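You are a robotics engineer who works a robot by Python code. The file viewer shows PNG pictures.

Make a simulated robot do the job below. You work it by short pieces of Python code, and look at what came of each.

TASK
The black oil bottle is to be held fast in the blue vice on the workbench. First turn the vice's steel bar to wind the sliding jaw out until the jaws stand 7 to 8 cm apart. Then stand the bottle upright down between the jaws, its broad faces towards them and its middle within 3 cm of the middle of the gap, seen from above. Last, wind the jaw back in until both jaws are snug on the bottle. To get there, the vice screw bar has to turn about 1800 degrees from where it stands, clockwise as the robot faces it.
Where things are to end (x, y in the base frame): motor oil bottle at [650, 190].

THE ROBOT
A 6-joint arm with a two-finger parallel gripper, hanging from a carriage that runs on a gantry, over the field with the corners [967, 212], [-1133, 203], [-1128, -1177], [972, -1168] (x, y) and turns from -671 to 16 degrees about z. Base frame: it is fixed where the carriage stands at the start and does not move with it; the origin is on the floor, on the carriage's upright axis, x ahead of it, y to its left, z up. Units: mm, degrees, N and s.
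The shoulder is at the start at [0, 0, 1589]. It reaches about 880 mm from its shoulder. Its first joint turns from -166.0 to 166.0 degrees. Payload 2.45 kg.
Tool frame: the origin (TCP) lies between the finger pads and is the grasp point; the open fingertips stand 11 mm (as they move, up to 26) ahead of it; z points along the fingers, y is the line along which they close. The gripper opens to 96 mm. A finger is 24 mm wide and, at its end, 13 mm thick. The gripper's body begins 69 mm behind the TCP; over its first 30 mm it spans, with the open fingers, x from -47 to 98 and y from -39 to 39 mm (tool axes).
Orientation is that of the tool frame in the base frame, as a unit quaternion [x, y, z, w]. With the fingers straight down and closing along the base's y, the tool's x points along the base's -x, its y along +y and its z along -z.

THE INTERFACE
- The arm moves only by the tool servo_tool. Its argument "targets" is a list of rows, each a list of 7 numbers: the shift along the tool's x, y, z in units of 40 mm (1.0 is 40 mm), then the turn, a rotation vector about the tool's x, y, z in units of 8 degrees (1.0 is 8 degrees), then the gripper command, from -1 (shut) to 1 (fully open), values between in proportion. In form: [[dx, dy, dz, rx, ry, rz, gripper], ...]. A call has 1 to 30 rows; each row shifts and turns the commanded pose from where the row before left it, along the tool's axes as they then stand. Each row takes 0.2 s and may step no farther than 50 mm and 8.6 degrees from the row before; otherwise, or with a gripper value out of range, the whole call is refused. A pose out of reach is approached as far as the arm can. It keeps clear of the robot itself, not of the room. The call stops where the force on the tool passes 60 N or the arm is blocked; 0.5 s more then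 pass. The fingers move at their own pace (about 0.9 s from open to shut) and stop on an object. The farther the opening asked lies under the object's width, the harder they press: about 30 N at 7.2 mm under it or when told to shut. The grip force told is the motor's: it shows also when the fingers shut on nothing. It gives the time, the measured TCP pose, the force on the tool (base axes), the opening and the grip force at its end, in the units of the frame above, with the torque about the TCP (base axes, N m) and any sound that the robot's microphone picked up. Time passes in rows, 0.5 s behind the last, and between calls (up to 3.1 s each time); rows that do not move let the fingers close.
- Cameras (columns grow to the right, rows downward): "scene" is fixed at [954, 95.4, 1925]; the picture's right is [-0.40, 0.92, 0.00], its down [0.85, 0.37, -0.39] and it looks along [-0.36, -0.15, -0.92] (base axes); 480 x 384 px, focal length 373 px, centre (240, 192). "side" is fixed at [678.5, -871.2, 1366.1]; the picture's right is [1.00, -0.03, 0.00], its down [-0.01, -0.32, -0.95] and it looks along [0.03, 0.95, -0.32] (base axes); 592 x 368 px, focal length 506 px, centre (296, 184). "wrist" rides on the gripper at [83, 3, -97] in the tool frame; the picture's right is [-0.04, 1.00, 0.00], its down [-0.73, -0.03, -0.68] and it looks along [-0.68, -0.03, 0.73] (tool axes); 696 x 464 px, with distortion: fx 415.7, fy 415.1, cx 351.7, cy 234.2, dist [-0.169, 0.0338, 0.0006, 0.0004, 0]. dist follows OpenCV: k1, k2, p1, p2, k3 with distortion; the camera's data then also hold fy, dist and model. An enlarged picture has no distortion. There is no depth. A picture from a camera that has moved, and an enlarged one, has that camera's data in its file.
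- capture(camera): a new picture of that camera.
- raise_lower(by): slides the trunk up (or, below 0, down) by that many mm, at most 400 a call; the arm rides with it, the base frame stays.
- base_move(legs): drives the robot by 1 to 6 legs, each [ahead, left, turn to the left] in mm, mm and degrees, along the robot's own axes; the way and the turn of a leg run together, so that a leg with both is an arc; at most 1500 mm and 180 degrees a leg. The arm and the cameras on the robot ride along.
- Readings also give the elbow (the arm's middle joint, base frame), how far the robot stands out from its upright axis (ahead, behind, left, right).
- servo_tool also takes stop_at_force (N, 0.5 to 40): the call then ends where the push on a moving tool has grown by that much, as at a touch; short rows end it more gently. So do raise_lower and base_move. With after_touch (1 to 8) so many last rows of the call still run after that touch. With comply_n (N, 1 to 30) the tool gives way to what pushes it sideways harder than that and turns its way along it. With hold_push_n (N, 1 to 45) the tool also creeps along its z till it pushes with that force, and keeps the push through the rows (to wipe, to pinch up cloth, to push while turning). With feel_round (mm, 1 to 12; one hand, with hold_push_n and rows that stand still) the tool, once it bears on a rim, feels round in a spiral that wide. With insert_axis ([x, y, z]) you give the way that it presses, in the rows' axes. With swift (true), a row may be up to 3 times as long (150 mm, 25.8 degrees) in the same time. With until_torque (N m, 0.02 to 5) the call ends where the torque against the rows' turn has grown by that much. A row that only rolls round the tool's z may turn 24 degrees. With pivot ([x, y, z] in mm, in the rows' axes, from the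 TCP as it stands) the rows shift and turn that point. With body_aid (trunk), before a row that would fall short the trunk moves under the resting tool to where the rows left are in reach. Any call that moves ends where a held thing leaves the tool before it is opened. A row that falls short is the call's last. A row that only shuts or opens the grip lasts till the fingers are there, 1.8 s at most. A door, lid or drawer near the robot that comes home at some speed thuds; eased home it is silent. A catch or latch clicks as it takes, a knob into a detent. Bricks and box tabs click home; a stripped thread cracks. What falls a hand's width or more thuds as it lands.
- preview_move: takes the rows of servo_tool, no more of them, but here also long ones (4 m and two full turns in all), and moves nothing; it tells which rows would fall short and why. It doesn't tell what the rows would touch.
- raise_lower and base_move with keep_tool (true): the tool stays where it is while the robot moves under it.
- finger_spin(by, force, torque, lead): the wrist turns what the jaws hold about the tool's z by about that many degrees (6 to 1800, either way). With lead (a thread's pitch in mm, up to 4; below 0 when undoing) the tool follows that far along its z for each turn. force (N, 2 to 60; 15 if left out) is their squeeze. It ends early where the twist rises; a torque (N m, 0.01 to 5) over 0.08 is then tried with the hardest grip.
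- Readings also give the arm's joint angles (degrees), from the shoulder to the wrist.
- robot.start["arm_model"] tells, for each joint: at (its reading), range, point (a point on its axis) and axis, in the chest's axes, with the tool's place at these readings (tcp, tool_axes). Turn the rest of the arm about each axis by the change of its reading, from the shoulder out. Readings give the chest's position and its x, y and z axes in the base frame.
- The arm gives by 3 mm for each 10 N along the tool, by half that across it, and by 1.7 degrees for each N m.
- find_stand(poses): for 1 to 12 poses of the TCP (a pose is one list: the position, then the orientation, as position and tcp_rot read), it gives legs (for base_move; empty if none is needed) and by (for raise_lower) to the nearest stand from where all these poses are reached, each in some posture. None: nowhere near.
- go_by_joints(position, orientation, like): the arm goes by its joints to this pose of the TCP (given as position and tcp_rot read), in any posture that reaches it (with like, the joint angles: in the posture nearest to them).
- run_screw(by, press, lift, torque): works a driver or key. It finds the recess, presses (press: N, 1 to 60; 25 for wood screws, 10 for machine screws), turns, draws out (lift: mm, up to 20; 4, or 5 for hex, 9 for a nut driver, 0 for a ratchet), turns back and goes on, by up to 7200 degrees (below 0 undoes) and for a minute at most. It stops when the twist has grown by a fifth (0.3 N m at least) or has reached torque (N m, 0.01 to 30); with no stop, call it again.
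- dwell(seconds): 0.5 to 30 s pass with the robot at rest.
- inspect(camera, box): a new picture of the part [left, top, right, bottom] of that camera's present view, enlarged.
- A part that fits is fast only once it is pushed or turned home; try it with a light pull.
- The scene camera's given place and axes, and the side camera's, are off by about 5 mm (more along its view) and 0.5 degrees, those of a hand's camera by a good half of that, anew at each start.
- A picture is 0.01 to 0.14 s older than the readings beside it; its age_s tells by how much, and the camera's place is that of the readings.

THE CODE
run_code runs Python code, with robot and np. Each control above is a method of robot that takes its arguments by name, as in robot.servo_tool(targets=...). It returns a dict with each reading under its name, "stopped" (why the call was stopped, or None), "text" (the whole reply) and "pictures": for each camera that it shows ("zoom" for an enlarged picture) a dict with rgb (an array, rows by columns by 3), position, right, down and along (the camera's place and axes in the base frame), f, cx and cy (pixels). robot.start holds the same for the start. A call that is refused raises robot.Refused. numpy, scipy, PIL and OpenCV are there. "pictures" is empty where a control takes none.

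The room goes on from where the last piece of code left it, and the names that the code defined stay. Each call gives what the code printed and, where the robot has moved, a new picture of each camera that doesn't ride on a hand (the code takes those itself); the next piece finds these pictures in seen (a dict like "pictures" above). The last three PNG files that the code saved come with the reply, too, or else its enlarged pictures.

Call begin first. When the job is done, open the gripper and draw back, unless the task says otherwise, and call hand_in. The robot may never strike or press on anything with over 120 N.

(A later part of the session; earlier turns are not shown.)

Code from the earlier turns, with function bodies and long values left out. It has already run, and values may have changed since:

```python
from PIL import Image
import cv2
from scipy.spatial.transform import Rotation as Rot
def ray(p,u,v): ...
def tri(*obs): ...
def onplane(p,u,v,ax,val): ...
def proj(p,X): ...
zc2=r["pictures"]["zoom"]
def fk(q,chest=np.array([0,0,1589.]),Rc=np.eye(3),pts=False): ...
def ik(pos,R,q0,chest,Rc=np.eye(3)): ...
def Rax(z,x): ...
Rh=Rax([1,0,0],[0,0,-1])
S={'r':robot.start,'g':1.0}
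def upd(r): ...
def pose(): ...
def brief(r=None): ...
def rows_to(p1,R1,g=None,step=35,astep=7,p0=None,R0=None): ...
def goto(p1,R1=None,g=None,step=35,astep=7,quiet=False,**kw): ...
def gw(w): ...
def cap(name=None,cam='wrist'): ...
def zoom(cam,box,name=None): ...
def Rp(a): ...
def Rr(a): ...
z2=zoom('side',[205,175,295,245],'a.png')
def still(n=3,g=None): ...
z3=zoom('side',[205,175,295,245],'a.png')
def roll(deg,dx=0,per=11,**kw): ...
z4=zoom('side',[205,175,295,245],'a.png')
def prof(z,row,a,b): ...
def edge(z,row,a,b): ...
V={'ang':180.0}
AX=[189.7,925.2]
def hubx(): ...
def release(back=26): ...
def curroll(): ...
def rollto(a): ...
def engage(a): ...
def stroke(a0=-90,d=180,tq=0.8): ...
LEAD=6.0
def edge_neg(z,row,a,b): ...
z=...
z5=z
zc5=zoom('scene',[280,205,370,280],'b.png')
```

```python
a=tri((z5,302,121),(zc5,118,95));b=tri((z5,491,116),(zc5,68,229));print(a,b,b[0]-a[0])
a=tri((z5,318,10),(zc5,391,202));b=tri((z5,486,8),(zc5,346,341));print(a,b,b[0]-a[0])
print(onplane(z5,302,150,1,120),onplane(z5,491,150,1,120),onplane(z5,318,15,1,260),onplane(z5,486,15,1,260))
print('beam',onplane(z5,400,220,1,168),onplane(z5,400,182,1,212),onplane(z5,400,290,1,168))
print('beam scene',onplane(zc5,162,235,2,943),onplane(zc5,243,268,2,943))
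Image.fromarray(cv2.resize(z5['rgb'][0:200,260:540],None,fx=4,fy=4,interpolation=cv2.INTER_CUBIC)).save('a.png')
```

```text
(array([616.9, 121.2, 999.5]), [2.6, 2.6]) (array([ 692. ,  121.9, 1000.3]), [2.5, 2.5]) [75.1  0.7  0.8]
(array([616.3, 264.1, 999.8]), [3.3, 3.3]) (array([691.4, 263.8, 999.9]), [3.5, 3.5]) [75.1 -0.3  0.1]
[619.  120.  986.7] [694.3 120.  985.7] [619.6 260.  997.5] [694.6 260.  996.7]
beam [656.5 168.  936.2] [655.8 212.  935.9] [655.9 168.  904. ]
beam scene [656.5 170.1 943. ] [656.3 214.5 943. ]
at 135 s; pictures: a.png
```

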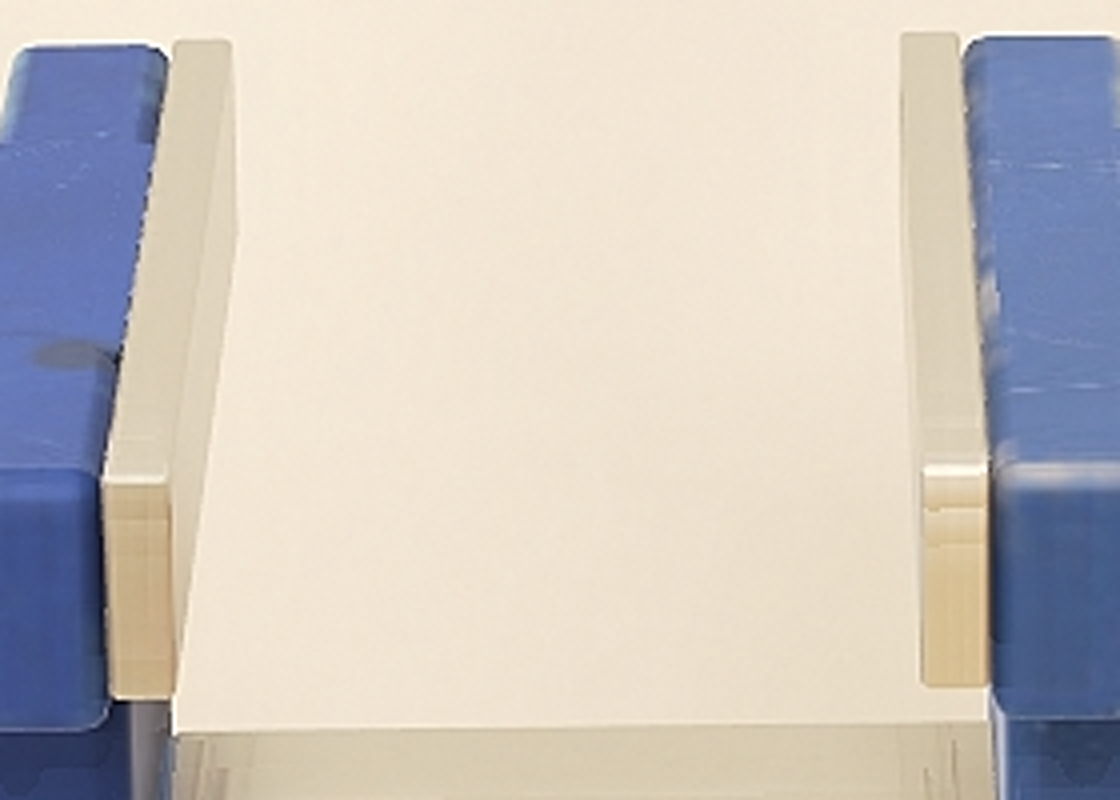

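```python
b=curroll();roll(70,dx=-LEAD*70/360,until_torque=0.8);V['ang']+=curroll()-b;brief();print(V,curroll())
V['roll']=curroll()
release(40);brief()
rollto(0);brief()
z6=zoom('side',[205,165,305,245],'a.png')
wg=cap('b.png')
```

```text
t 136.7 pos [524.2, 190.2, 925.9] q [0.695, 0.125, 0.697, 0.121] F [-4.3, 1.3, 3.2] T [0.01, -0.17, -0.26] w 29.7 gf 29.5 J [0.1, -1.5, 0.0, 123.9, 0.6, -32.3, 159.5] stop None
{'ang': 1691.102435754623} 159.95641338205624
t 139.2 pos [485.4, 190.4, 923.6] q [0.695, 0.123, 0.697, 0.122] F [-0.6, -0.3, 0.0] T [0.01, 0.04, 0.01] w 46.1 gf 0.1 J [0.0, -8.2, 0.0, 130.3, 0.5, -32.0, 159.7] stop None
t 141.3 pos [484.5, 189.3, 923.7] q [-0.003, 0.708, 0.0, 0.706] F [-0.1, 0.0, -1.0] T [-0.03, 0.0, -0.01] w 46.1 gf 0.0 J [0.1, -8.2, 0.0, 130.3, 0.6, -32.2, -0.8] stop None
at 141 s; pictures: scene, side, a.png, b.png
```

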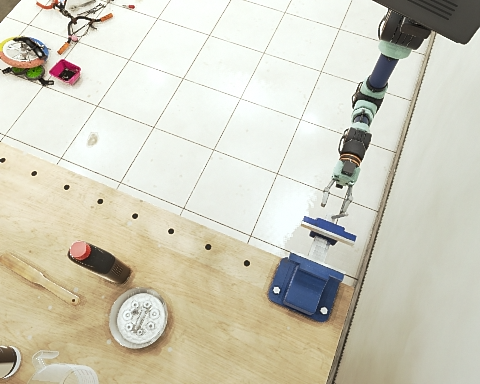

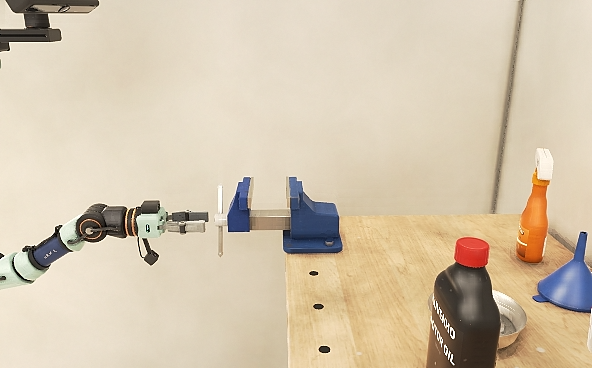

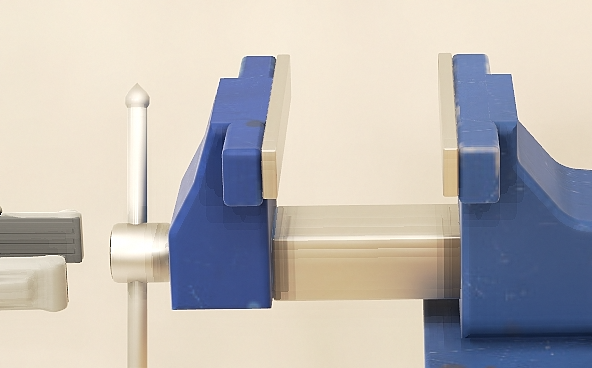

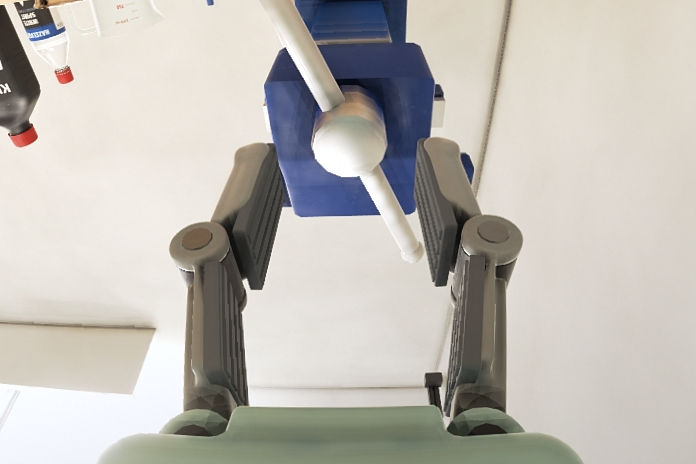

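```python
goto([465,190,925],Rr(0),g=1.0)
upd(robot.raise_lower(by=300));brief()
upd(robot.raise_lower(by=190));brief()
print(S['r']['chest position'],S['r']['trunk travel left (down, up)'])
ch=np.array(S['r']['chest position'])
for rr in (400,450,500,550,600):
    for z in (1090,1160,1250):
        print(rr,z,[ (ik(np.array([ch[0]+rr,ch[1],z]),Rp(a),[0,30,0,80,0,-100,0],ch)) for a in (0,15)])
```

```text
t 142.2 pos [464.3, 190.4, 925.3] q [-0.002, 0.705, 0.0, 0.709] F [-0.5, -1.1, 0.7] T [0.01, 0.0, 0.0] w 95.9 gf 0.1 J [0.0, -11.5, 0.0, 133.3, 0.4, -31.5, -0.5] stop None
t 146.4 pos [463.2, 191.6, 1224.5] q [-0.002, 0.706, 0.001, 0.708] F [-0.9, -0.6, 0.1] T [0.03, 0.0, -0.03] w 95.9 gf 0.2 J [0.0, -11.5, 0.0, 133.2, 0.3, -31.4, -0.4] stop None
t 149.3 pos [464.0, 190.1, 1414.5] q [-0.003, 0.706, 0.002, 0.708] F [-0.1, -0.3, -0.4] T [0.02, -0.03, -0.01] w 95.9 gf 0.0 J [0.0, -11.2, 0.0, 133.6, 0.4, -32.1, -0.4] stop None
[-0.4, 189.7, 1636.0] [-593.0, 9.0]
400 1090 [(array([  -0. ,    9.5,    0. ,   90.8,   -0. , -100.3,    0. ]), 0.0), (array([ -0. ,   0.1,   0. , 100.8,  -0. , -86. ,   0. ]), 0.0)]
400 1160 [(array([  -0. ,   11.4,    0. ,  101.6,    0. , -113. ,    0. ]), 0.0), (array([ -0. ,   2.2,   0. , 111.8,  -0. , -99. ,   0. ]), 0.0)]
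400 1250 [(array([  -0. ,   10.1,    0. ,  115.6,    0. , -115. ,    0. ]), 46.13), (array([  -0. ,    8.1,    0. ,  122.6,   -0. , -115. ,    0. ]), 3.17)]
450 1090 [(array([ -0. ,  18. ,   0. ,  79.1,   0. , -97.1,   0. ]), 0.0), (array([ -0. ,   8.2,   0. ,  91.1,  -0. , -84.3,   0. ]), 0.0)]
450 1160 [(array([  -0. ,   19.3,    0. ,   90.3,   -0. , -109.6,    0. ]), 0.0), (array([ -0. ,  10. ,   0. , 102.1,  -0. , -97.1,   0. ]), 0.0)]
450 1250 [(array([  -0. ,   19.9,    0. ,  102.9,    0. , -115. ,    0. ]), 35.25), (array([  -0. ,   15.7,    0. ,  112.4,   -0. , -113.1,    0. ]), 0.0)]
500 1090 [(array([ -0. ,  27.3,   0. ,  64.5,  -0. , -91.8,   0. ]), 0.0), (array([ -0. ,  16.7,   0. ,  79.6,  -0. , -81.2,   0. ]), 0.0)]
500 1160 [(array([  -0. ,   27.7,    0. ,   77.1,   -0. , -104.8,    0. ]), 0.0), (array([ -0. ,  17.8,   0. ,  91. ,  -0. , -93.9,   0. ]), 0.0)]
500 1250 [(array([  -0. ,   30.3,    0. ,   88. ,    0. , -115. ,    0. ]), 17.41), (array([  -0. ,   22.8,    0. ,  101.4,   -0. , -109.1,    0. ]), 0.0)]
550 1090 [(array([ -0. ,  39.4,   0. ,  43.4,  -0. , -82.8,   0. ]), 0.0), (array([ -0. ,  26. ,   0. ,  65.3,  -0. , -76.3,   0. ]), 0.0)]
550 1160 [(array([ -0. ,  37.4,   0. ,  60.4,  -0. , -97.7,   0. ]), 0.0), (array([ -0. ,  26.2,   0. ,  78.1,  -0. , -89.3,   0. ]), 0.0)]
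550 1250 [(array([  -0. ,   40. ,    0. ,   72.7,    0. , -112.7,    0. ]), 0.0), (array([  -0. ,   30.1,    0. ,   89. ,   -0. , -104.1,    0. ]), 0.0)]
600 1090 [(array([ -0. ,  55.3,   0. ,  12.7,  -0. , -65.1,   0. ]), 14.49), (array([ -0. ,  37.8,   0. ,  45. ,  -0. , -67.8,   0. ]), 0.0)]
600 1160 [(array([ -0. ,  51.8,   0. ,  33. ,   0. , -84.8,   0. ]), 0.0), (array([ -0. ,  35.8,   0. ,  61.8,  -0. , -82.6,   0. ]), 0.0)]
600 1250 [(array([  -0. ,   50.3,    0. ,   52.8,    0. , -103.1,    0. ]), 0.0), (array([ -0. ,  38.3,   0. ,  74.3,  -0. , -97.6,   0. ]), 0.0)]
at 149 s; pictures: scene, side
```

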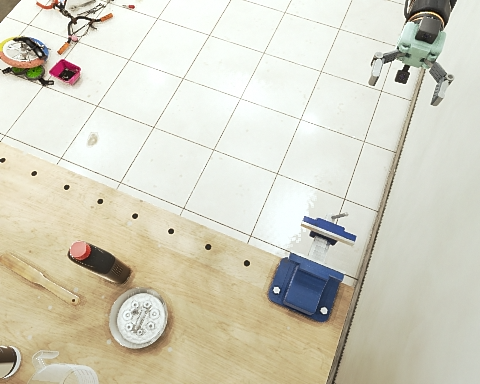

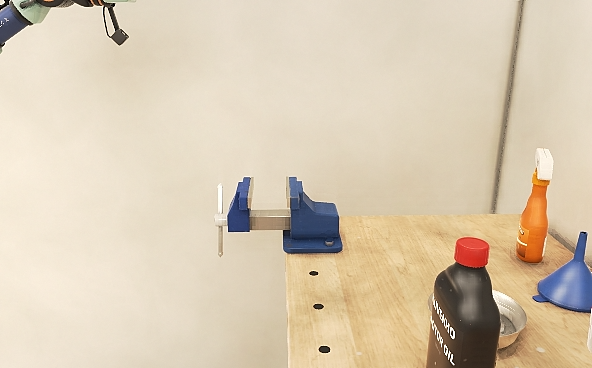

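```python
rows=rows_to([555,190,1220],Rp(0))
t=robot.preview_move(targets=rows)['text'];print(t)
if 'every row' in t:
    goto([555,190,1220],Rp(0))
    v1=cap('a.png')
    goto([555,190,1100],Rp(0))
    v2=cap('b.png')
    goto([555,190,1220],Rp(0))
```

```text
every row is in reach
t 152.4 pos [555.8, 189.2, 1220.0] q [0.002, 1.0, 0.002, -0.001] F [-0.6, 0.2, 0.2] T [-0.03, 0.0, 0.01] w 95.9 gf 0.2 J [0.1, 39.9, 0.0, 67.0, 0.3, -107.1, 0.3] stop None
t 153.6 pos [555.7, 191.9, 1102.0] q [0.003, 1.0, -0.002, -0.002] F [0.8, -0.2, -0.3] T [0.05, 0.0, 0.02] w 95.9 gf 0.0 J [-0.2, 40.7, 0.0, 42.8, -0.2, -83.6, 0.5] stop None
t 155.0 pos [556.0, 188.8, 1219.6] q [-0.001, 1.0, 0.002, 0.003] F [0.3, 0.2, 0.2] T [-0.01, -0.01, 0.0] w 95.9 gf 0.0 J [0.2, 39.1, 0.0, 67.9, 0.2, -106.7, -0.3] stop None
at 155 s; pictures: scene, side, a.png, b.png
```

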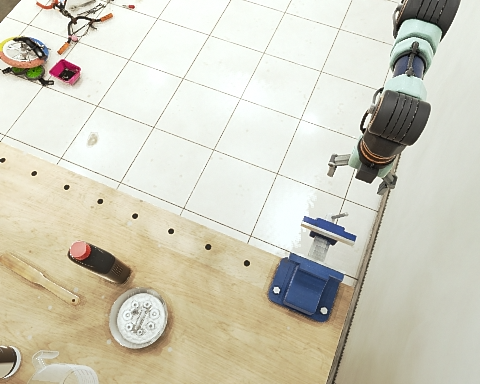

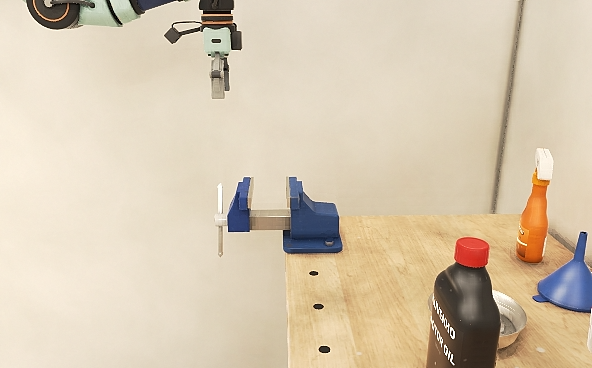

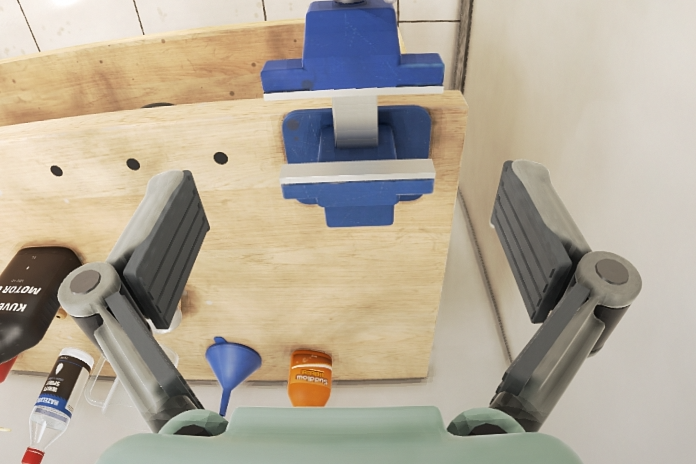

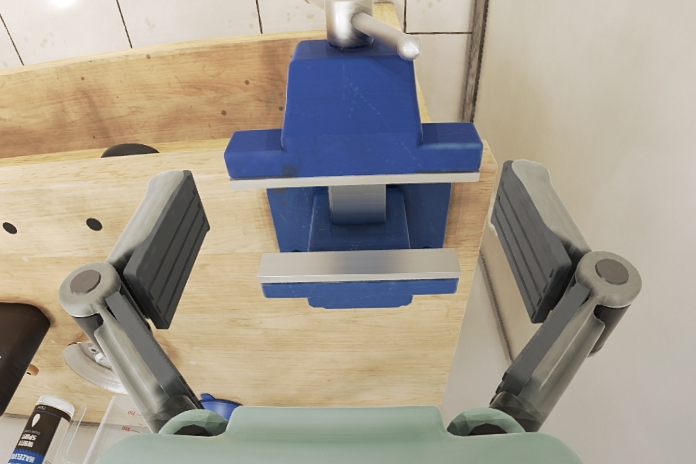

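```python
print('slide -y',tri((v1,264,100),(v2,232,190)),'slide +y',tri((v1,443,93),(v2,479,181)))
print('fixed -y',tri((v1,280,178),(v2,258,277)),'fixed +y',tri((v1,434,172),(v2,460,272)))
for p,pts in ((v1,[(264,100),(443,93),(280,178),(434,172)]),(v2,[(232,190),(479,181),(258,277),(460,272)])):
    print([onplane(p,u,v,2,1001) for u,v in pts])
print('beam',onplane(v2,330,215,2,941),onplane(v2,386,215,2,941))
r=upd(robot.base_move(legs=[[200,-500,0]]));brief();print(r['chest position'])
b1=cap('a.png')
p,R=pose()
goto([p[0],p[1],1110],Rp(0))
b2=cap('b.png')
zs7=zoom('side',[400,225,540,368],'c.png')
```

```text
slide -y (array([ 606.3,  121.7, 1011.3]), [0.4, 0.4]) slide +y (array([ 608.6,  261.3, 1007.8]), [0.5, 0.5])
fixed -y (array([ 682.4,  121.9, 1009.2]), [0.4, 0.4]) fixed +y (array([ 682.5,  259.6, 1009.6]), [0.4, 0.4])
[array([ 610.6,  118.9, 1001. ]), array([ 611.4,  263.3, 1001. ]), array([ 688.1,  120.3, 1001. ]), array([ 688.2,  261.8, 1001. ])]
[array([ 613.9,  117.9, 1001. ]), array([ 613.7,  263.1, 1001. ]), array([ 691.3,  118.2, 1001. ]), array([ 692.1,  262.1, 1001. ])]
beam [685.9 168.  941. ] [687.8 213.  941. ]
t 158.1 pos [746.4, -319.9, 1219.6] q [0.0, 1.0, 0.003, 0.002] F [0.3, -0.9, 0.6] T [0.0, 0.0, 0.02] w 95.9 gf 0.1 J [0.3, 39.1, 0.0, 67.8, 0.3, -106.7, -0.4] stop None
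[194.8, -316.4, 1637.9]
t 159.4 pos [747.0, -320.5, 1109.4] q [0.001, 1.0, -0.002, 0.0] F [0.6, -0.1, 0.5] T [-0.04, -0.02, -0.01] w 95.9 gf 0.0 J [0.1, 39.5, 0.0, 46.6, -0.2, -86.1, -0.3] stop None
at 159 s; pictures: scene, side, a.png, b.png, c.png
```

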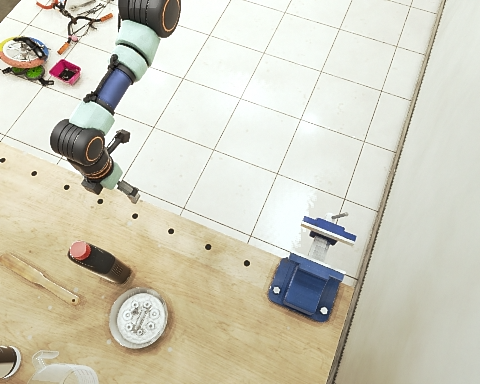

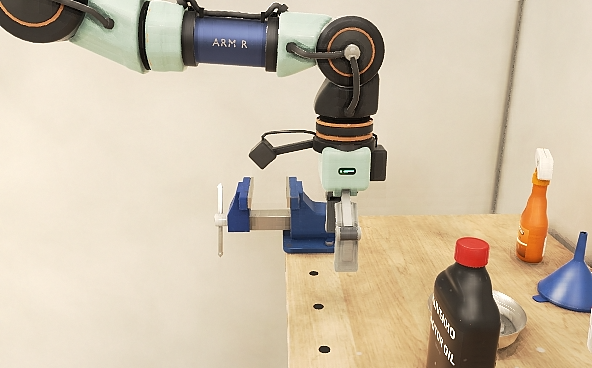

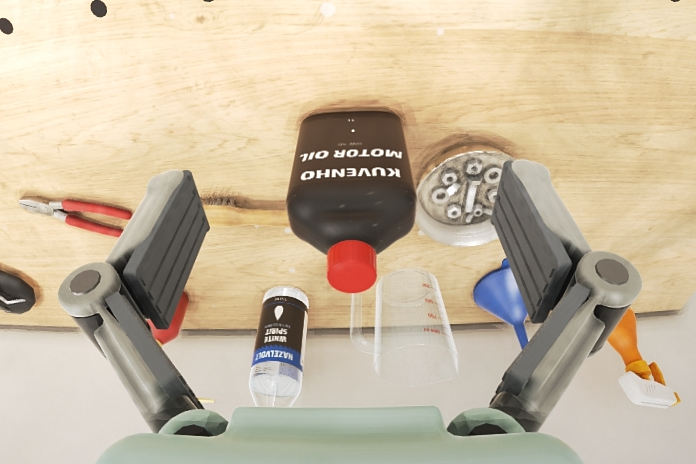

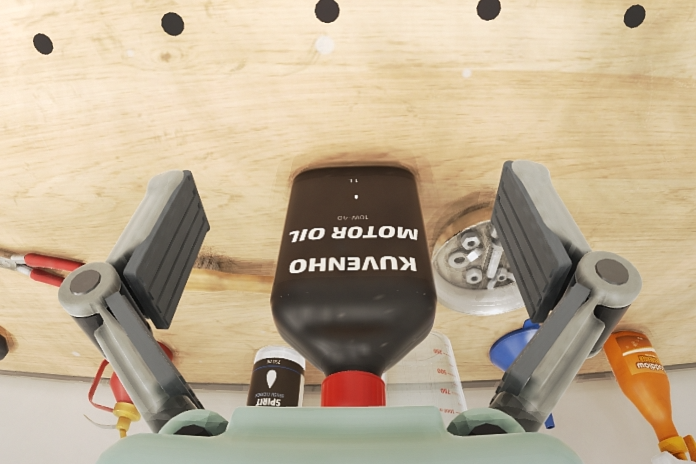

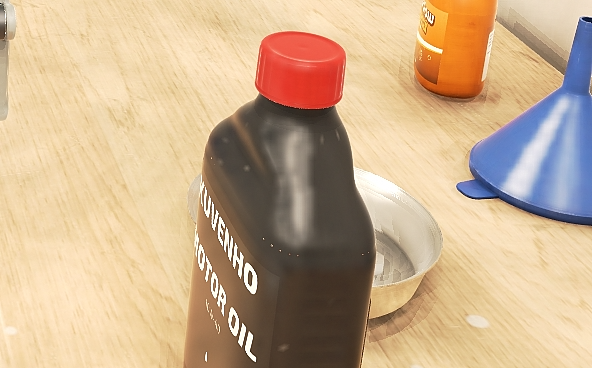

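```python
print('cap',tri((b1,351,273),(zs7,302,48)),tri((b1,351,273),(zs7,302,48),(zc2,112,74)))
zb=zoom('wrist',[250,140,460,410],'a.png')
print('base edge',onplane(b2,308,168,2,877),onplane(b2,402,166.5,2,877),onplane(b1,312,113,2,877),onplane(b1,390,111.5,2,877))
print('K', tri((b1,400,176),(b2,416,269)),'O',tri((b1,301,175),(b2,289,266)))
print('M', tri((b1,402,156),(b2,418,238)),'L',tri((b1,301,160),(b2,289,241)))
print('cap edges side',onplane(zs7,257,70,1,-322),onplane(zs7,345,75,1,-322),'cap bottom',onplane(zs7,297,108,1,-340))
zc8=zoom('scene',[60,230,140,294],'b.png')
```

```text
cap (array([ 908.3, -325.8, 1100.1]), [2.5, 2.5]) (array([ 908.3, -324.3, 1099.2]), [2.5, 3.1, 2.1])
base edge [ 880.9 -368.5  877. ] [ 882.7 -279.9  877. ] [ 878.9 -368.6  877. ] [ 881.  -279.2  877. ]
K (array([ 876. , -281.7, 1013.3]), [0.7, 0.7]) O (array([ 872.1, -369.1, 1011.3]), [0.6, 0.6])
M (array([ 872.8, -277.4,  985.8]), [0.8, 0.8]) L (array([ 872.6, -371.7,  985.8]), [1.0, 1.0])
cap edges side [ 891.2 -322.  1089.2] [ 933.8 -322.  1085.8] cap bottom [ 905.  -340.  1078.4]
at 159 s; pictures: a.png, b.png
```

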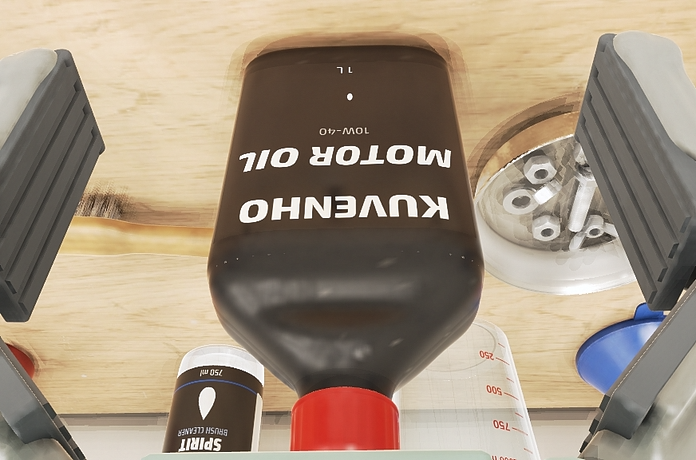

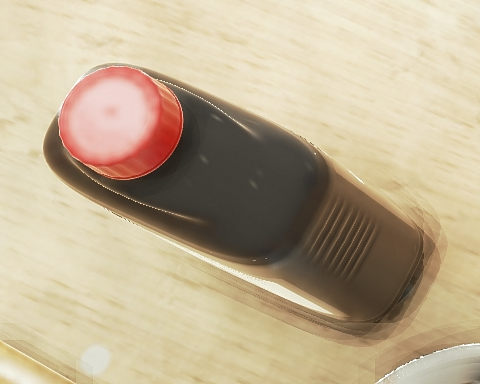

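```python
p,R=pose()
goto([p[0],p[1],1170],Rp(0))
r=upd(robot.base_move(legs=[[160,0,0]]));brief();print(r['chest position'])
def Rz(a): return Rot.from_euler('z',a,degrees=True).as_matrix()
Rg=Rz(-1.0)@Rp(0)
goto([909,-324,1135],Rg,g=gw(66))
still(3);brief()
c1=cap('a.png')
zs9=zoom('side',[410,170,540,290],'b.png')
```

```text
t 160.2 pos [747.5, -320.2, 1170.0] q [0.0, 1.0, 0.003, 0.003] F [0.3, -0.4, -0.9] T [-0.01, 0.0, -0.02] w 95.9 gf 0.1 J [0.3, 38.0, 0.0, 60.7, 0.3, -98.4, -0.5] stop None
t 161.8 pos [905.8, -321.2, 1170.5] q [0.0, 1.0, 0.003, 0.001] F [-0.8, -0.4, -0.1] T [0.02, 0.01, 0.02] w 95.9 gf 0.0 J [0.2, 38.1, 0.0, 60.5, 0.3, -98.6, -0.4] stop None
[351.4, -316.6, 1637.7]
t 162.7 pos [908.7, -324.1, 1133.5] q [0.01, 1.0, -0.002, -0.001] F [0.3, 0.1, -0.3] T [-0.01, -0.01, 0.02] w 65.9 gf 0.0 J [0.4, 39.2, 0.0, 51.8, -0.2, -91.1, 0.5] stop None
t 163.3 pos [908.7, -324.1, 1133.6] q [0.01, 1.0, -0.002, -0.001] F [0.5, -0.2, 0.1] T [0.0, -0.02, 0.0] w 65.9 gf 0.0 J [0.4, 39.2, 0.0, 51.9, -0.2, -91.1, 0.4] stop None
at 163 s; pictures: scene, side, a.png, b.png
```

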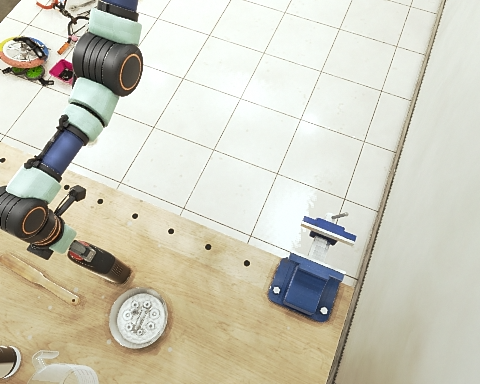

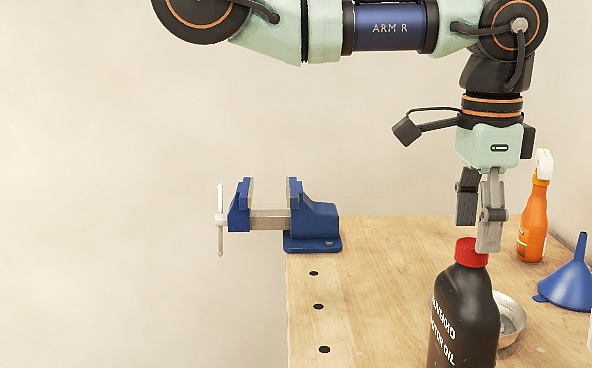

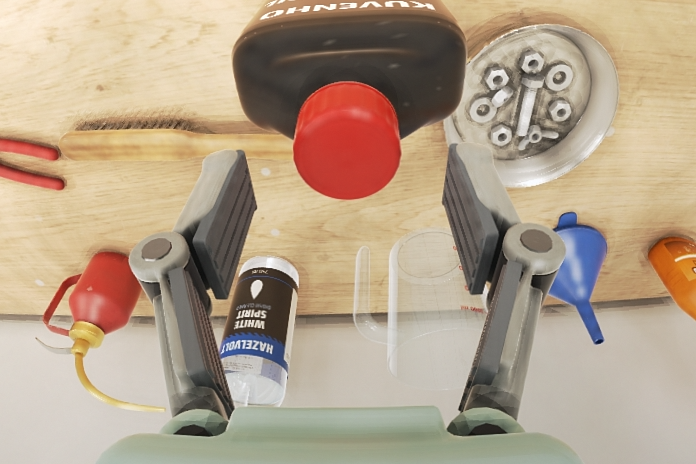

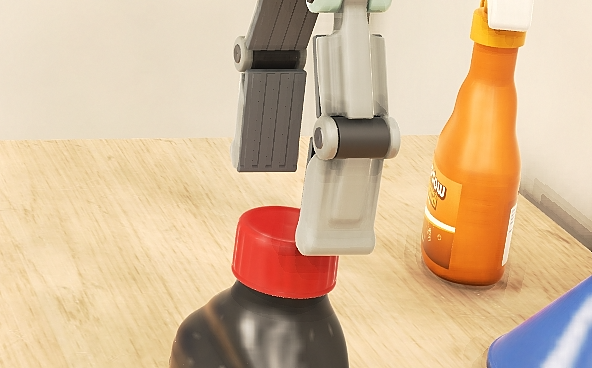

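```python
print('far tip',onplane(zs9,267,171,1,-291),'near tip',onplane(zs9,338,253,1,-366),'cap',onplane(zs9,288,225,1,-324))
print('cap wrist',onplane(c1,347,154,2,1100),onplane(c1,293.5,155,2,1100),onplane(c1,401,152,2,1100), onplane(c1,347,199,2,1100))
print('cap tri',tri((c1,347,154),(zs9,288,225),(zc8,112,112)))
print('wrist tips',onplane(c1,243,150,2,1114),onplane(c1,450,144,2,1114))
```

```text
far tip [ 913.1 -291.  1110.3] near tip [ 912.7 -366.  1110.3] cap [ 910.7 -324.  1101.6]
cap wrist [ 907. -325. 1100.] [ 906.2 -344.8 1100. ] [ 907.2 -305.1 1100. ] [ 928.  -326.3 1100. ]
cap tri (array([ 907.9, -323.7, 1100.4]), [1.7, 3.0, 2.7])
wrist tips [ 894.5 -358.4 1114. ] [ 896.1 -290.6 1114. ]
at 163 s; pictures: none, as the robot has not moved
```

```python
goto([907.5,-324.6,1102],Rg,step=8,stop_at_force=5)
c2=cap('a.png')
zs10=zoom('side',[420,200,530,300],'b.png')
```

```text
t 165.1 pos [908.0, -324.4, 1103.9] q [0.01, 1.0, -0.002, -0.001] F [-0.5, -0.3, 0.0] T [0.01, 0.01, 0.0] w 65.9 gf 0.1 J [0.4, 40.3, 0.0, 43.8, -0.2, -84.1, 0.4] stop None
at 165 s; pictures: scene, side, a.png, b.png
```

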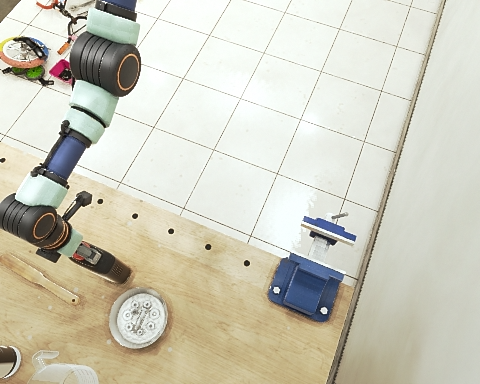

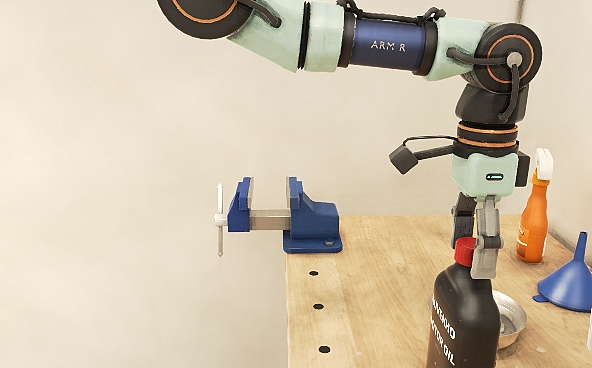

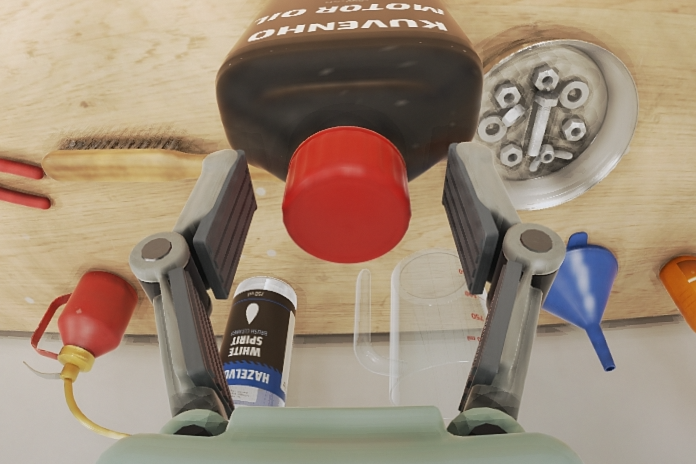

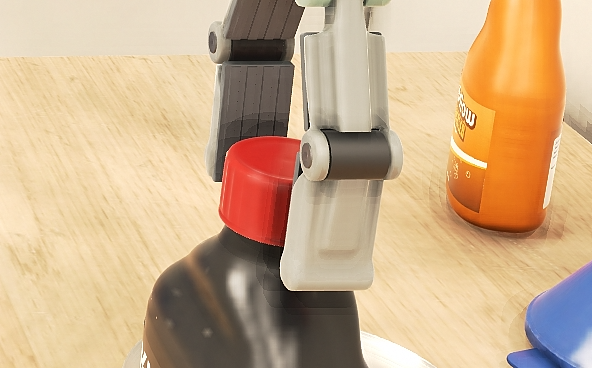

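```python
print(tri((c1,347,154),(c2,346.5,213)),onplane(c2,346.5,213,2,1100))
goto([907.5,-324.6,1099.5],Rg,step=4,stop_at_force=5)
still(3,gw(48));brief()
still(4,-1.0);brief()
pg,Rgm=pose()
c3=cap('a.png')
goto(pg+[0,0,15],Rg,step=4)
r=upd(robot.dwell(seconds=1));brief()
c4=cap('b.png')
zs11=zoom('side',[400,200,540,368],'c.png')
```

```text
(array([ 903.8, -324.9, 1105.1]), [0.2, 0.2]) [ 908.1 -325.4 1100. ]
t 166.0 pos [906.5, -324.8, 1098.6] q [0.005, 1.0, 0.004, 0.002] F [0.9, 0.3, 0.5] T [-0.03, 0.0, 0.0] w 65.9 gf 0.1 J [0.7, 40.2, 0.0, 43.2, 0.5, -83.2, -0.5] stop None
t 166.9 pos [906.5, -324.5, 1098.6] q [0.005, 1.0, 0.004, 0.002] F [0.9, 0.5, -1.0] T [0.01, 0.0, -0.02] w 48.0 gf 0.1 J [0.7, 40.2, 0.0, 43.2, 0.5, -83.2, -0.4] stop None
t 168.3 pos [906.6, -324.8, 1098.7] q [0.005, 1.0, 0.003, 0.002] F [0.3, 0.1, -0.1] T [-0.01, -0.01, 0.02] w 39.2 gf 29.6 J [0.6, 40.2, 0.0, 43.3, 0.4, -83.2, -0.4] stop None
t 169.5 pos [906.4, -324.4, 1112.5] q [0.009, 1.0, 0.001, -0.002] F [0.2, 0.7, -8.4] T [-0.01, 0.01, -0.03] w 39.2 gf 29.7 J [0.5, 39.9, 0.0, 46.7, 0.1, -86.8, 0.3] stop None
t 170.5 pos [906.4, -324.2, 1112.4] q [0.009, 1.0, 0.001, -0.002] F [-0.1, 0.0, -8.2] T [0.0, -0.01, 0.01] w 39.2 gf 29.8 J [0.6, 39.8, 0.0, 46.7, 0.2, -86.8, 0.2] stop None
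at 171 s; pictures: scene, side, a.png, b.png, c.png
```

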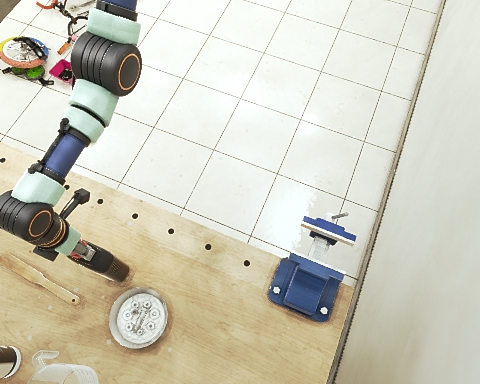

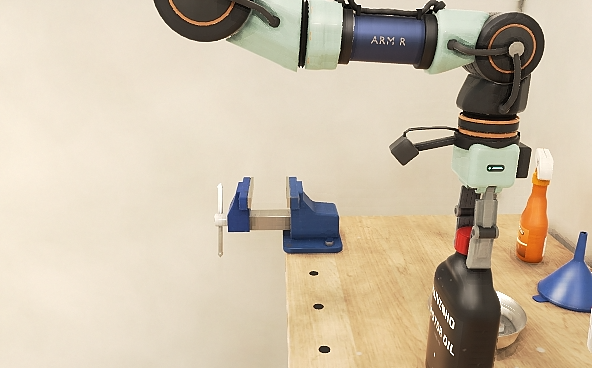

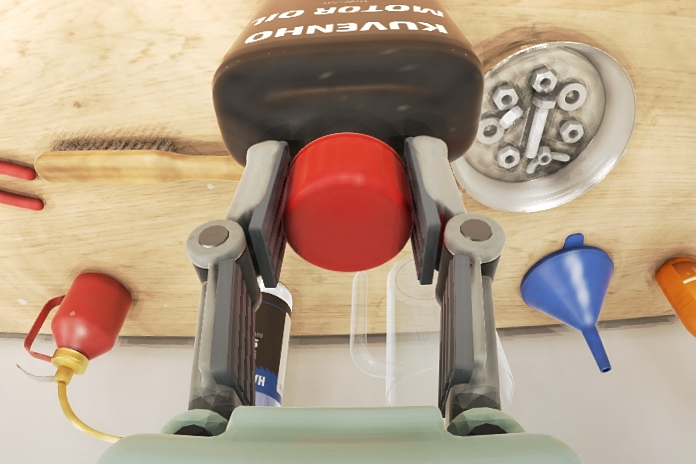

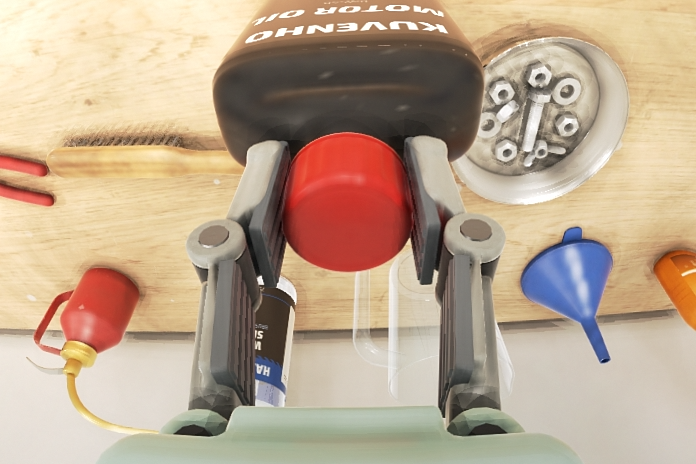

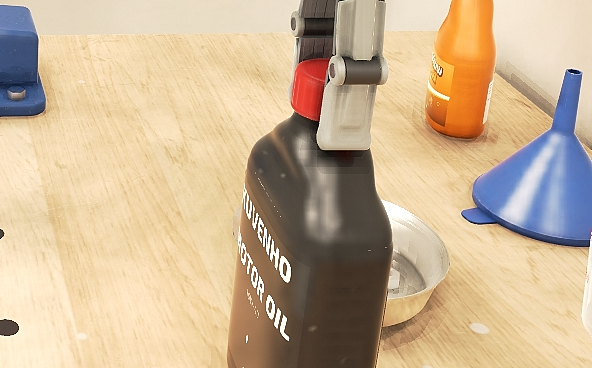

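```python
Rb=Rz(-0.1)@Rp(0)
rows=rows_to([908,-324.5,1258],Rg,step=15)
t=robot.preview_move(targets=rows)['text'];print(t)
if 'every row' in t:
    goto([908,-324.5,1258],Rg,step=15)
    r=upd(robot.base_move(legs=[[-252,340,0]]));brief();print(r['chest position'])
    c5=cap('a.png')
    zs12=zoom('side',[190,40,370,260],'b.png')
```

```text
every row is in reach
t 173.0 pos [908.2, -324.6, 1259.0] q [0.009, 1.0, -0.001, 0.001] F [-0.4, -0.4, -9.3] T [-0.01, -0.02, 0.01] w 39.2 gf 29.0 J [0.6, 41.2, 0.0, 71.7, 0.1, -112.8, 0.3] stop None
t 175.7 pos [653.2, 12.2, 1259.5] q [0.014, 1.0, 0.0, 0.001] F [0.6, -0.5, -8.2] T [0.01, 0.0, 0.0] w 39.2 gf 29.1 J [0.6, 41.2, 0.0, 71.9, 0.0, -112.9, 0.3] stop None
[97.6, 25.6, 1638.5]
at 176 s; pictures: scene, side, a.png, b.png
```

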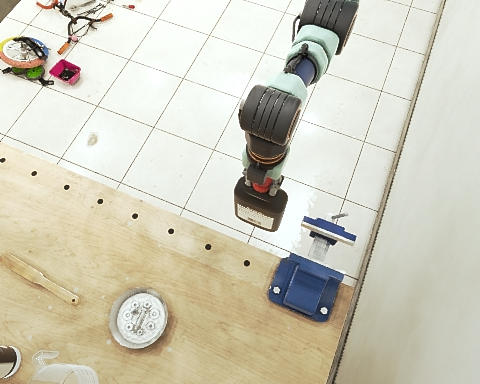

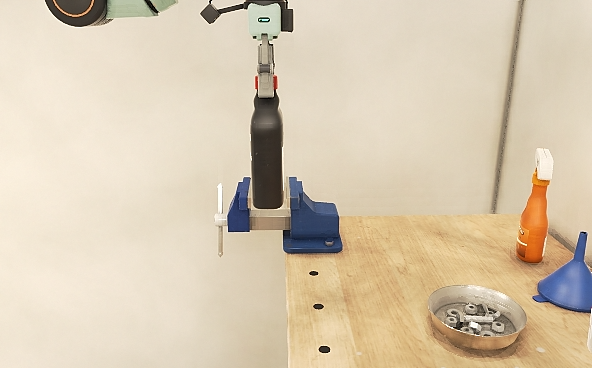

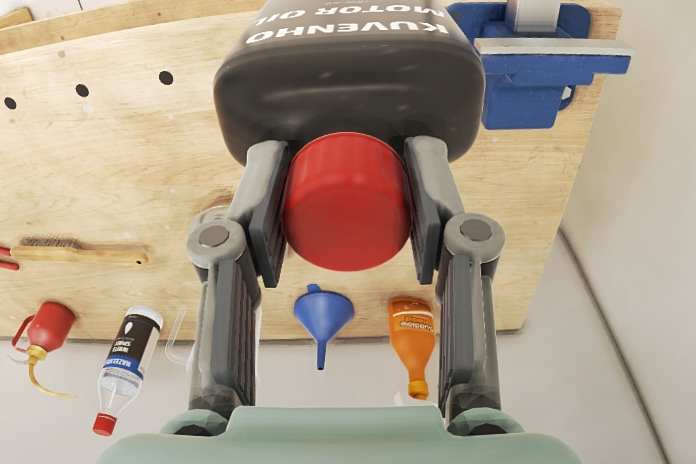

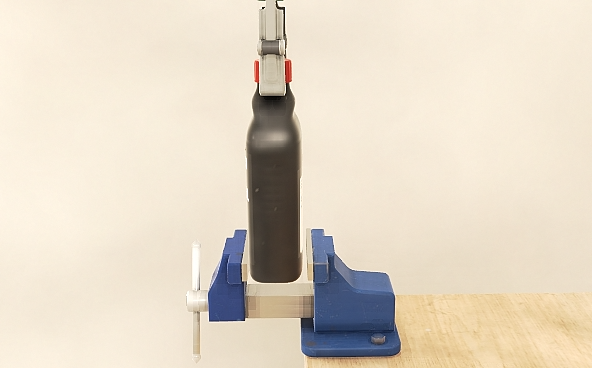

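```python
r=upd(robot.base_move(legs=[[0,165,0]]));brief();print(r['chest position'])
Rb=Rz(0.0)@Rp(0)
goto([655,190,1245],Rb,step=8)
zs13=zoom('side',[220,130,320,230],'a.png')
zc13=zoom('scene',[280,180,390,290],'b.png')
c6=cap('c.png')
```

```text
t 177.3 pos [655.9, 173.9, 1260.0] q [0.014, 1.0, 0.0, 0.001] F [0.2, 0.4, -8.2] T [-0.01, 0.0, 0.01] w 39.2 gf 29.4 J [0.6, 41.2, 0.0, 71.9, 0.0, -112.9, 0.3] stop None
[101.6, 187.3, 1638.2]
t 178.9 pos [655.9, 190.2, 1244.6] q [0.001, 1.0, -0.001, 0.001] F [-0.4, -0.3, -8.2] T [0.0, -0.02, -0.01] w 39.2 gf 29.1 J [-1.0, 40.6, 0.0, 70.2, 0.0, -110.7, 0.4] stop None
at 179 s; pictures: scene, side, a.png, b.png, c.png
```

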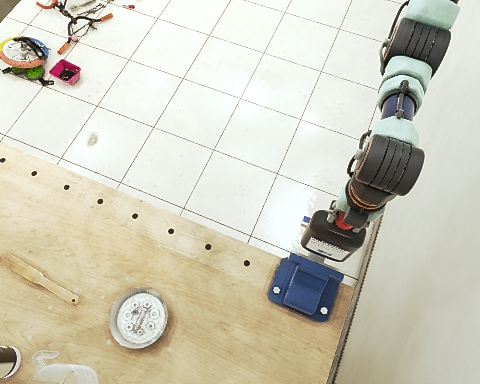

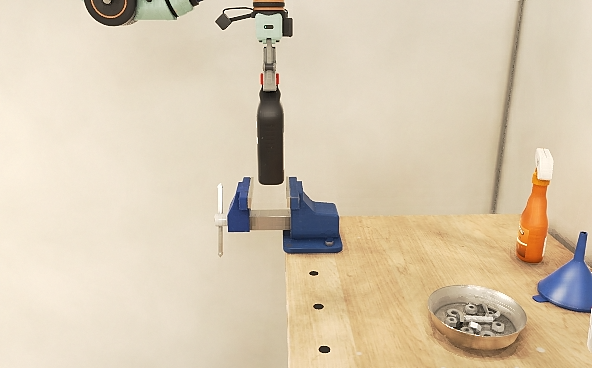

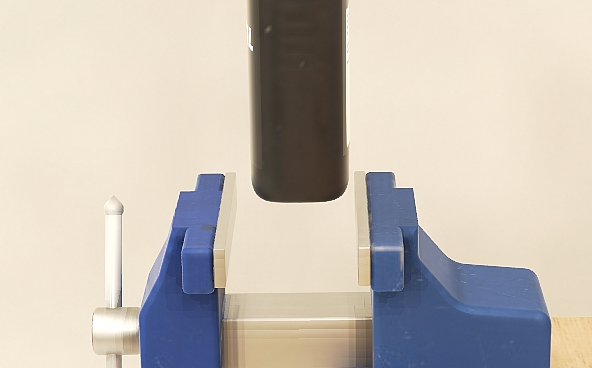

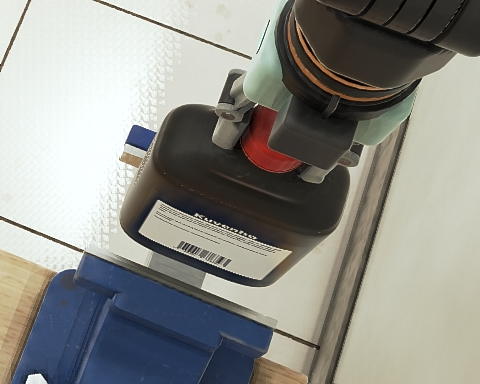

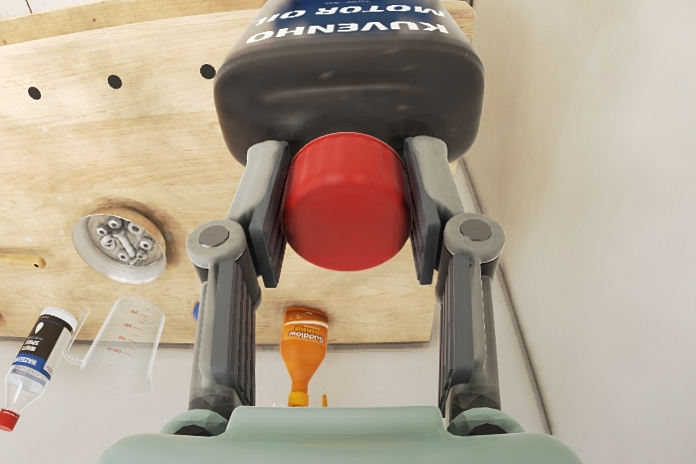

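```python
print('bottle L',onplane(zs13,251,170,1,145),onplane(zs13,248,10,1,145),'R',onplane(zs13,349,170,1,145),onplane(zs13,349,10,1,145),'bottom',onplane(zs13,300,202,1,135))
print('jaws',onplane(zs13,226,260,1,120),onplane(zs13,358,260,1,120))
print('label low edge',onplane(zc13,135,232,0,686),onplane(zc13,258,281,0,686),'label top',onplane(zc13,158,199,0,686),onplane(zc13,292,252,0,686))
print('label at z',onplane(zc13,135,232,2,1060),onplane(zc13,258,281,2,1060))
print('fixed jaw',onplane(zc13,85,251,2,1000),onplane(zc13,277,321,2,1000))
print('beam',onplane(zc13,150,258,2,940),onplane(zc13,205,277,2,940))
```

```text
bottle L [ 633.2  145.  1038.6] [ 633.8  145.  1132.2] R [ 689.3  145.  1038. ] [ 690.   145.  1131.7] bottom [ 661.1  135.  1022.3]
jaws [618.9 120.  993.1] [693.8 120.  992.2]
label low edge [ 686.   147.2 1058.9] [ 686.   233.5 1062.2] label top [ 686.   148.4 1141.2] [ 686.   234.1 1143.7]
label at z [ 686.3  147.1 1060. ] [ 685.3  233.8 1060. ]
fixed jaw [ 695.4  122.3 1000. ] [ 688.6  264.4 1000. ]
beam [663.9 171.7 940. ] [661.1 215.  940. ]
at 179 s; pictures: none, as the robot has not moved
```

```python
goto([653.5,190.5,1240],Rb,step=5)
goto([653.5,190.5,1171],Rb,step=6,stop_at_force=4)
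r=upd(robot.dwell(seconds=0.6));brief()
zs14=zoom('side',[230,160,320,240],'a.png')
zc14=zoom('scene',[280,190,380,290],'b.png')
```

```text
t 179.8 pos [654.7, 190.6, 1242.2] q [0.001, 1.0, -0.001, 0.001] F [0.6, -0.1, -7.6] T [0.01, 0.0, -0.01] w 39.2 gf 28.6 J [-1.1, 39.9, 0.0, 70.8, 0.0, -110.6, 0.5] stop None
t 183.1 pos [652.9, 191.5, 1169.7] q [-0.001, 1.0, 0.001, -0.002] F [0.1, 0.2, -8.4] T [0.02, 0.0, 0.03] w 39.2 gf 28.9 J [-1.1, 37.8, 0.0, 61.1, 0.2, -99.0, 0.3] stop None
t 183.7 pos [652.8, 191.4, 1169.8] q [-0.001, 1.0, 0.001, -0.002] F [-0.1, -0.2, -8.9] T [0.01, 0.01, -0.02] w 39.2 gf 28.6 J [-1.1, 37.8, 0.0, 61.1, 0.2, -99.0, 0.3] stop None
at 184 s; pictures: scene, side, a.png, b.png
```

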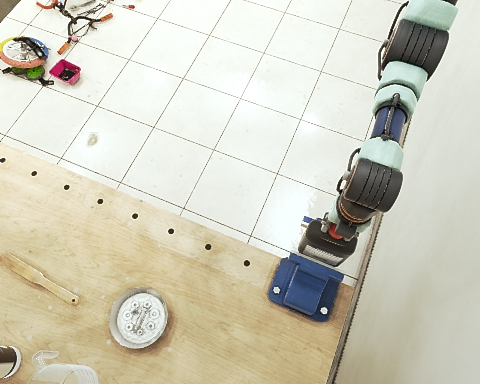

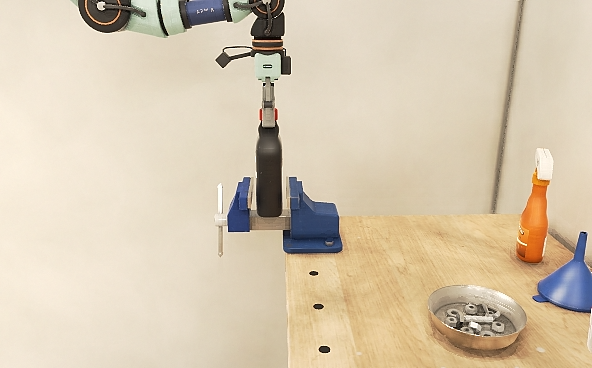

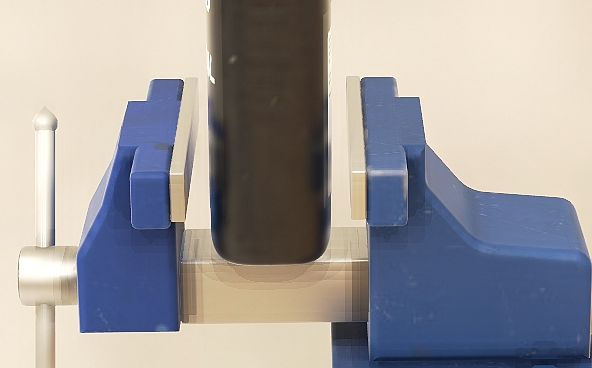

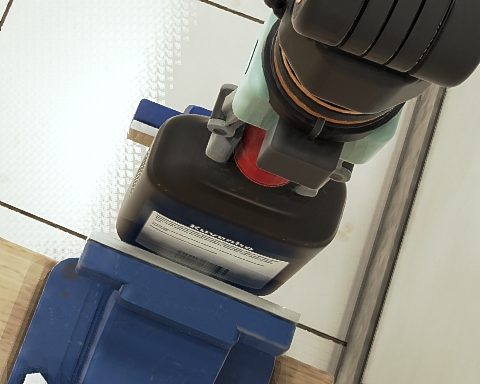

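```python
print(onplane(zs14,331,190,1,145),onplane(zs14,351,190,1,120),onplane(zs14,270,264,1,135))
goto([660,190.5,1168],Rb,step=2,stop_at_force=2)
r=upd(robot.dwell(seconds=0.6));brief()
zs15=zoom('side',[245,165,315,235],'a.png')
```

```text
[685.1 145.  981.4] [694.  120.  990.7] [656.2 135.  948.6]
t 185.0 pos [659.9, 190.3, 1167.3] q [-0.002, 1.0, 0.001, -0.002] F [0.5, 0.2, -7.7] T [-0.01, -0.02, -0.01] w 39.2 gf 28.6 J [-1.1, 39.4, 0.0, 57.8, 0.2, -97.3, 0.2] stop None
t 185.6 pos [660.0, 190.2, 1167.4] q [-0.001, 1.0, 0.001, -0.002] F [1.0, -0.7, -8.3] T [-0.02, 0.02, -0.02] w 39.2 gf 29.3 J [-1.0, 39.4, 0.0, 57.9, 0.2, -97.3, 0.2] stop None
at 186 s; pictures: scene, side, a.png
```

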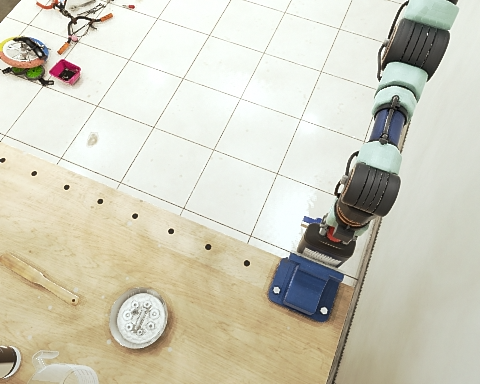

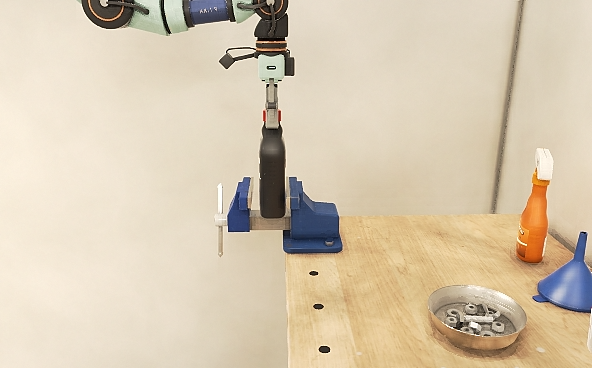

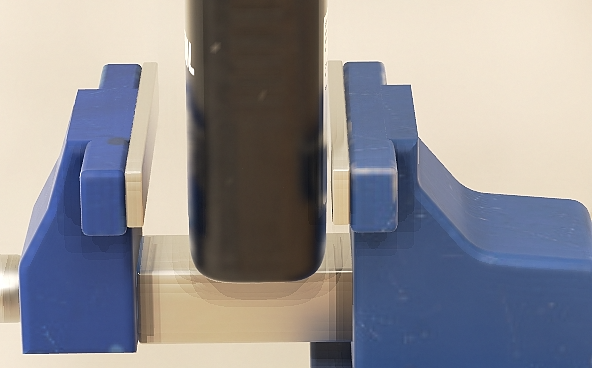

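```python
r=goto([660.8,190.3,1153],Rb,step=1.2,stop_at_force=4)
r=upd(robot.dwell(seconds=0.8));brief()
zs16=zoom('side',[245,165,315,235],'a.png')
```

```text
t 187.9 pos [659.0, 190.4, 1161.1] q [-0.001, 1.0, 0.001, -0.002] F [-0.3, 0.1, -7.9] T [-0.03, -0.02, 0.01] w 39.2 gf 29.0 J [-1.0, 39.3, 0.0, 56.9, 0.2, -96.3, 0.1] stop stopped in row 9: the force on the tool changed by as much as was asked; the commanded pose now lies on the row's line, as far along as the tool got
t 188.7 pos [659.1, 190.4, 1161.2] q [-0.001, 1.0, 0.001, -0.002] F [-0.5, -0.4, -8.2] T [0.02, 0.01, -0.02] w 39.2 gf 28.4 J [-1.0, 39.3, 0.0, 56.9, 0.2, -96.3, 0.1] stop None
at 189 s; pictures: scene, side, a.png
```

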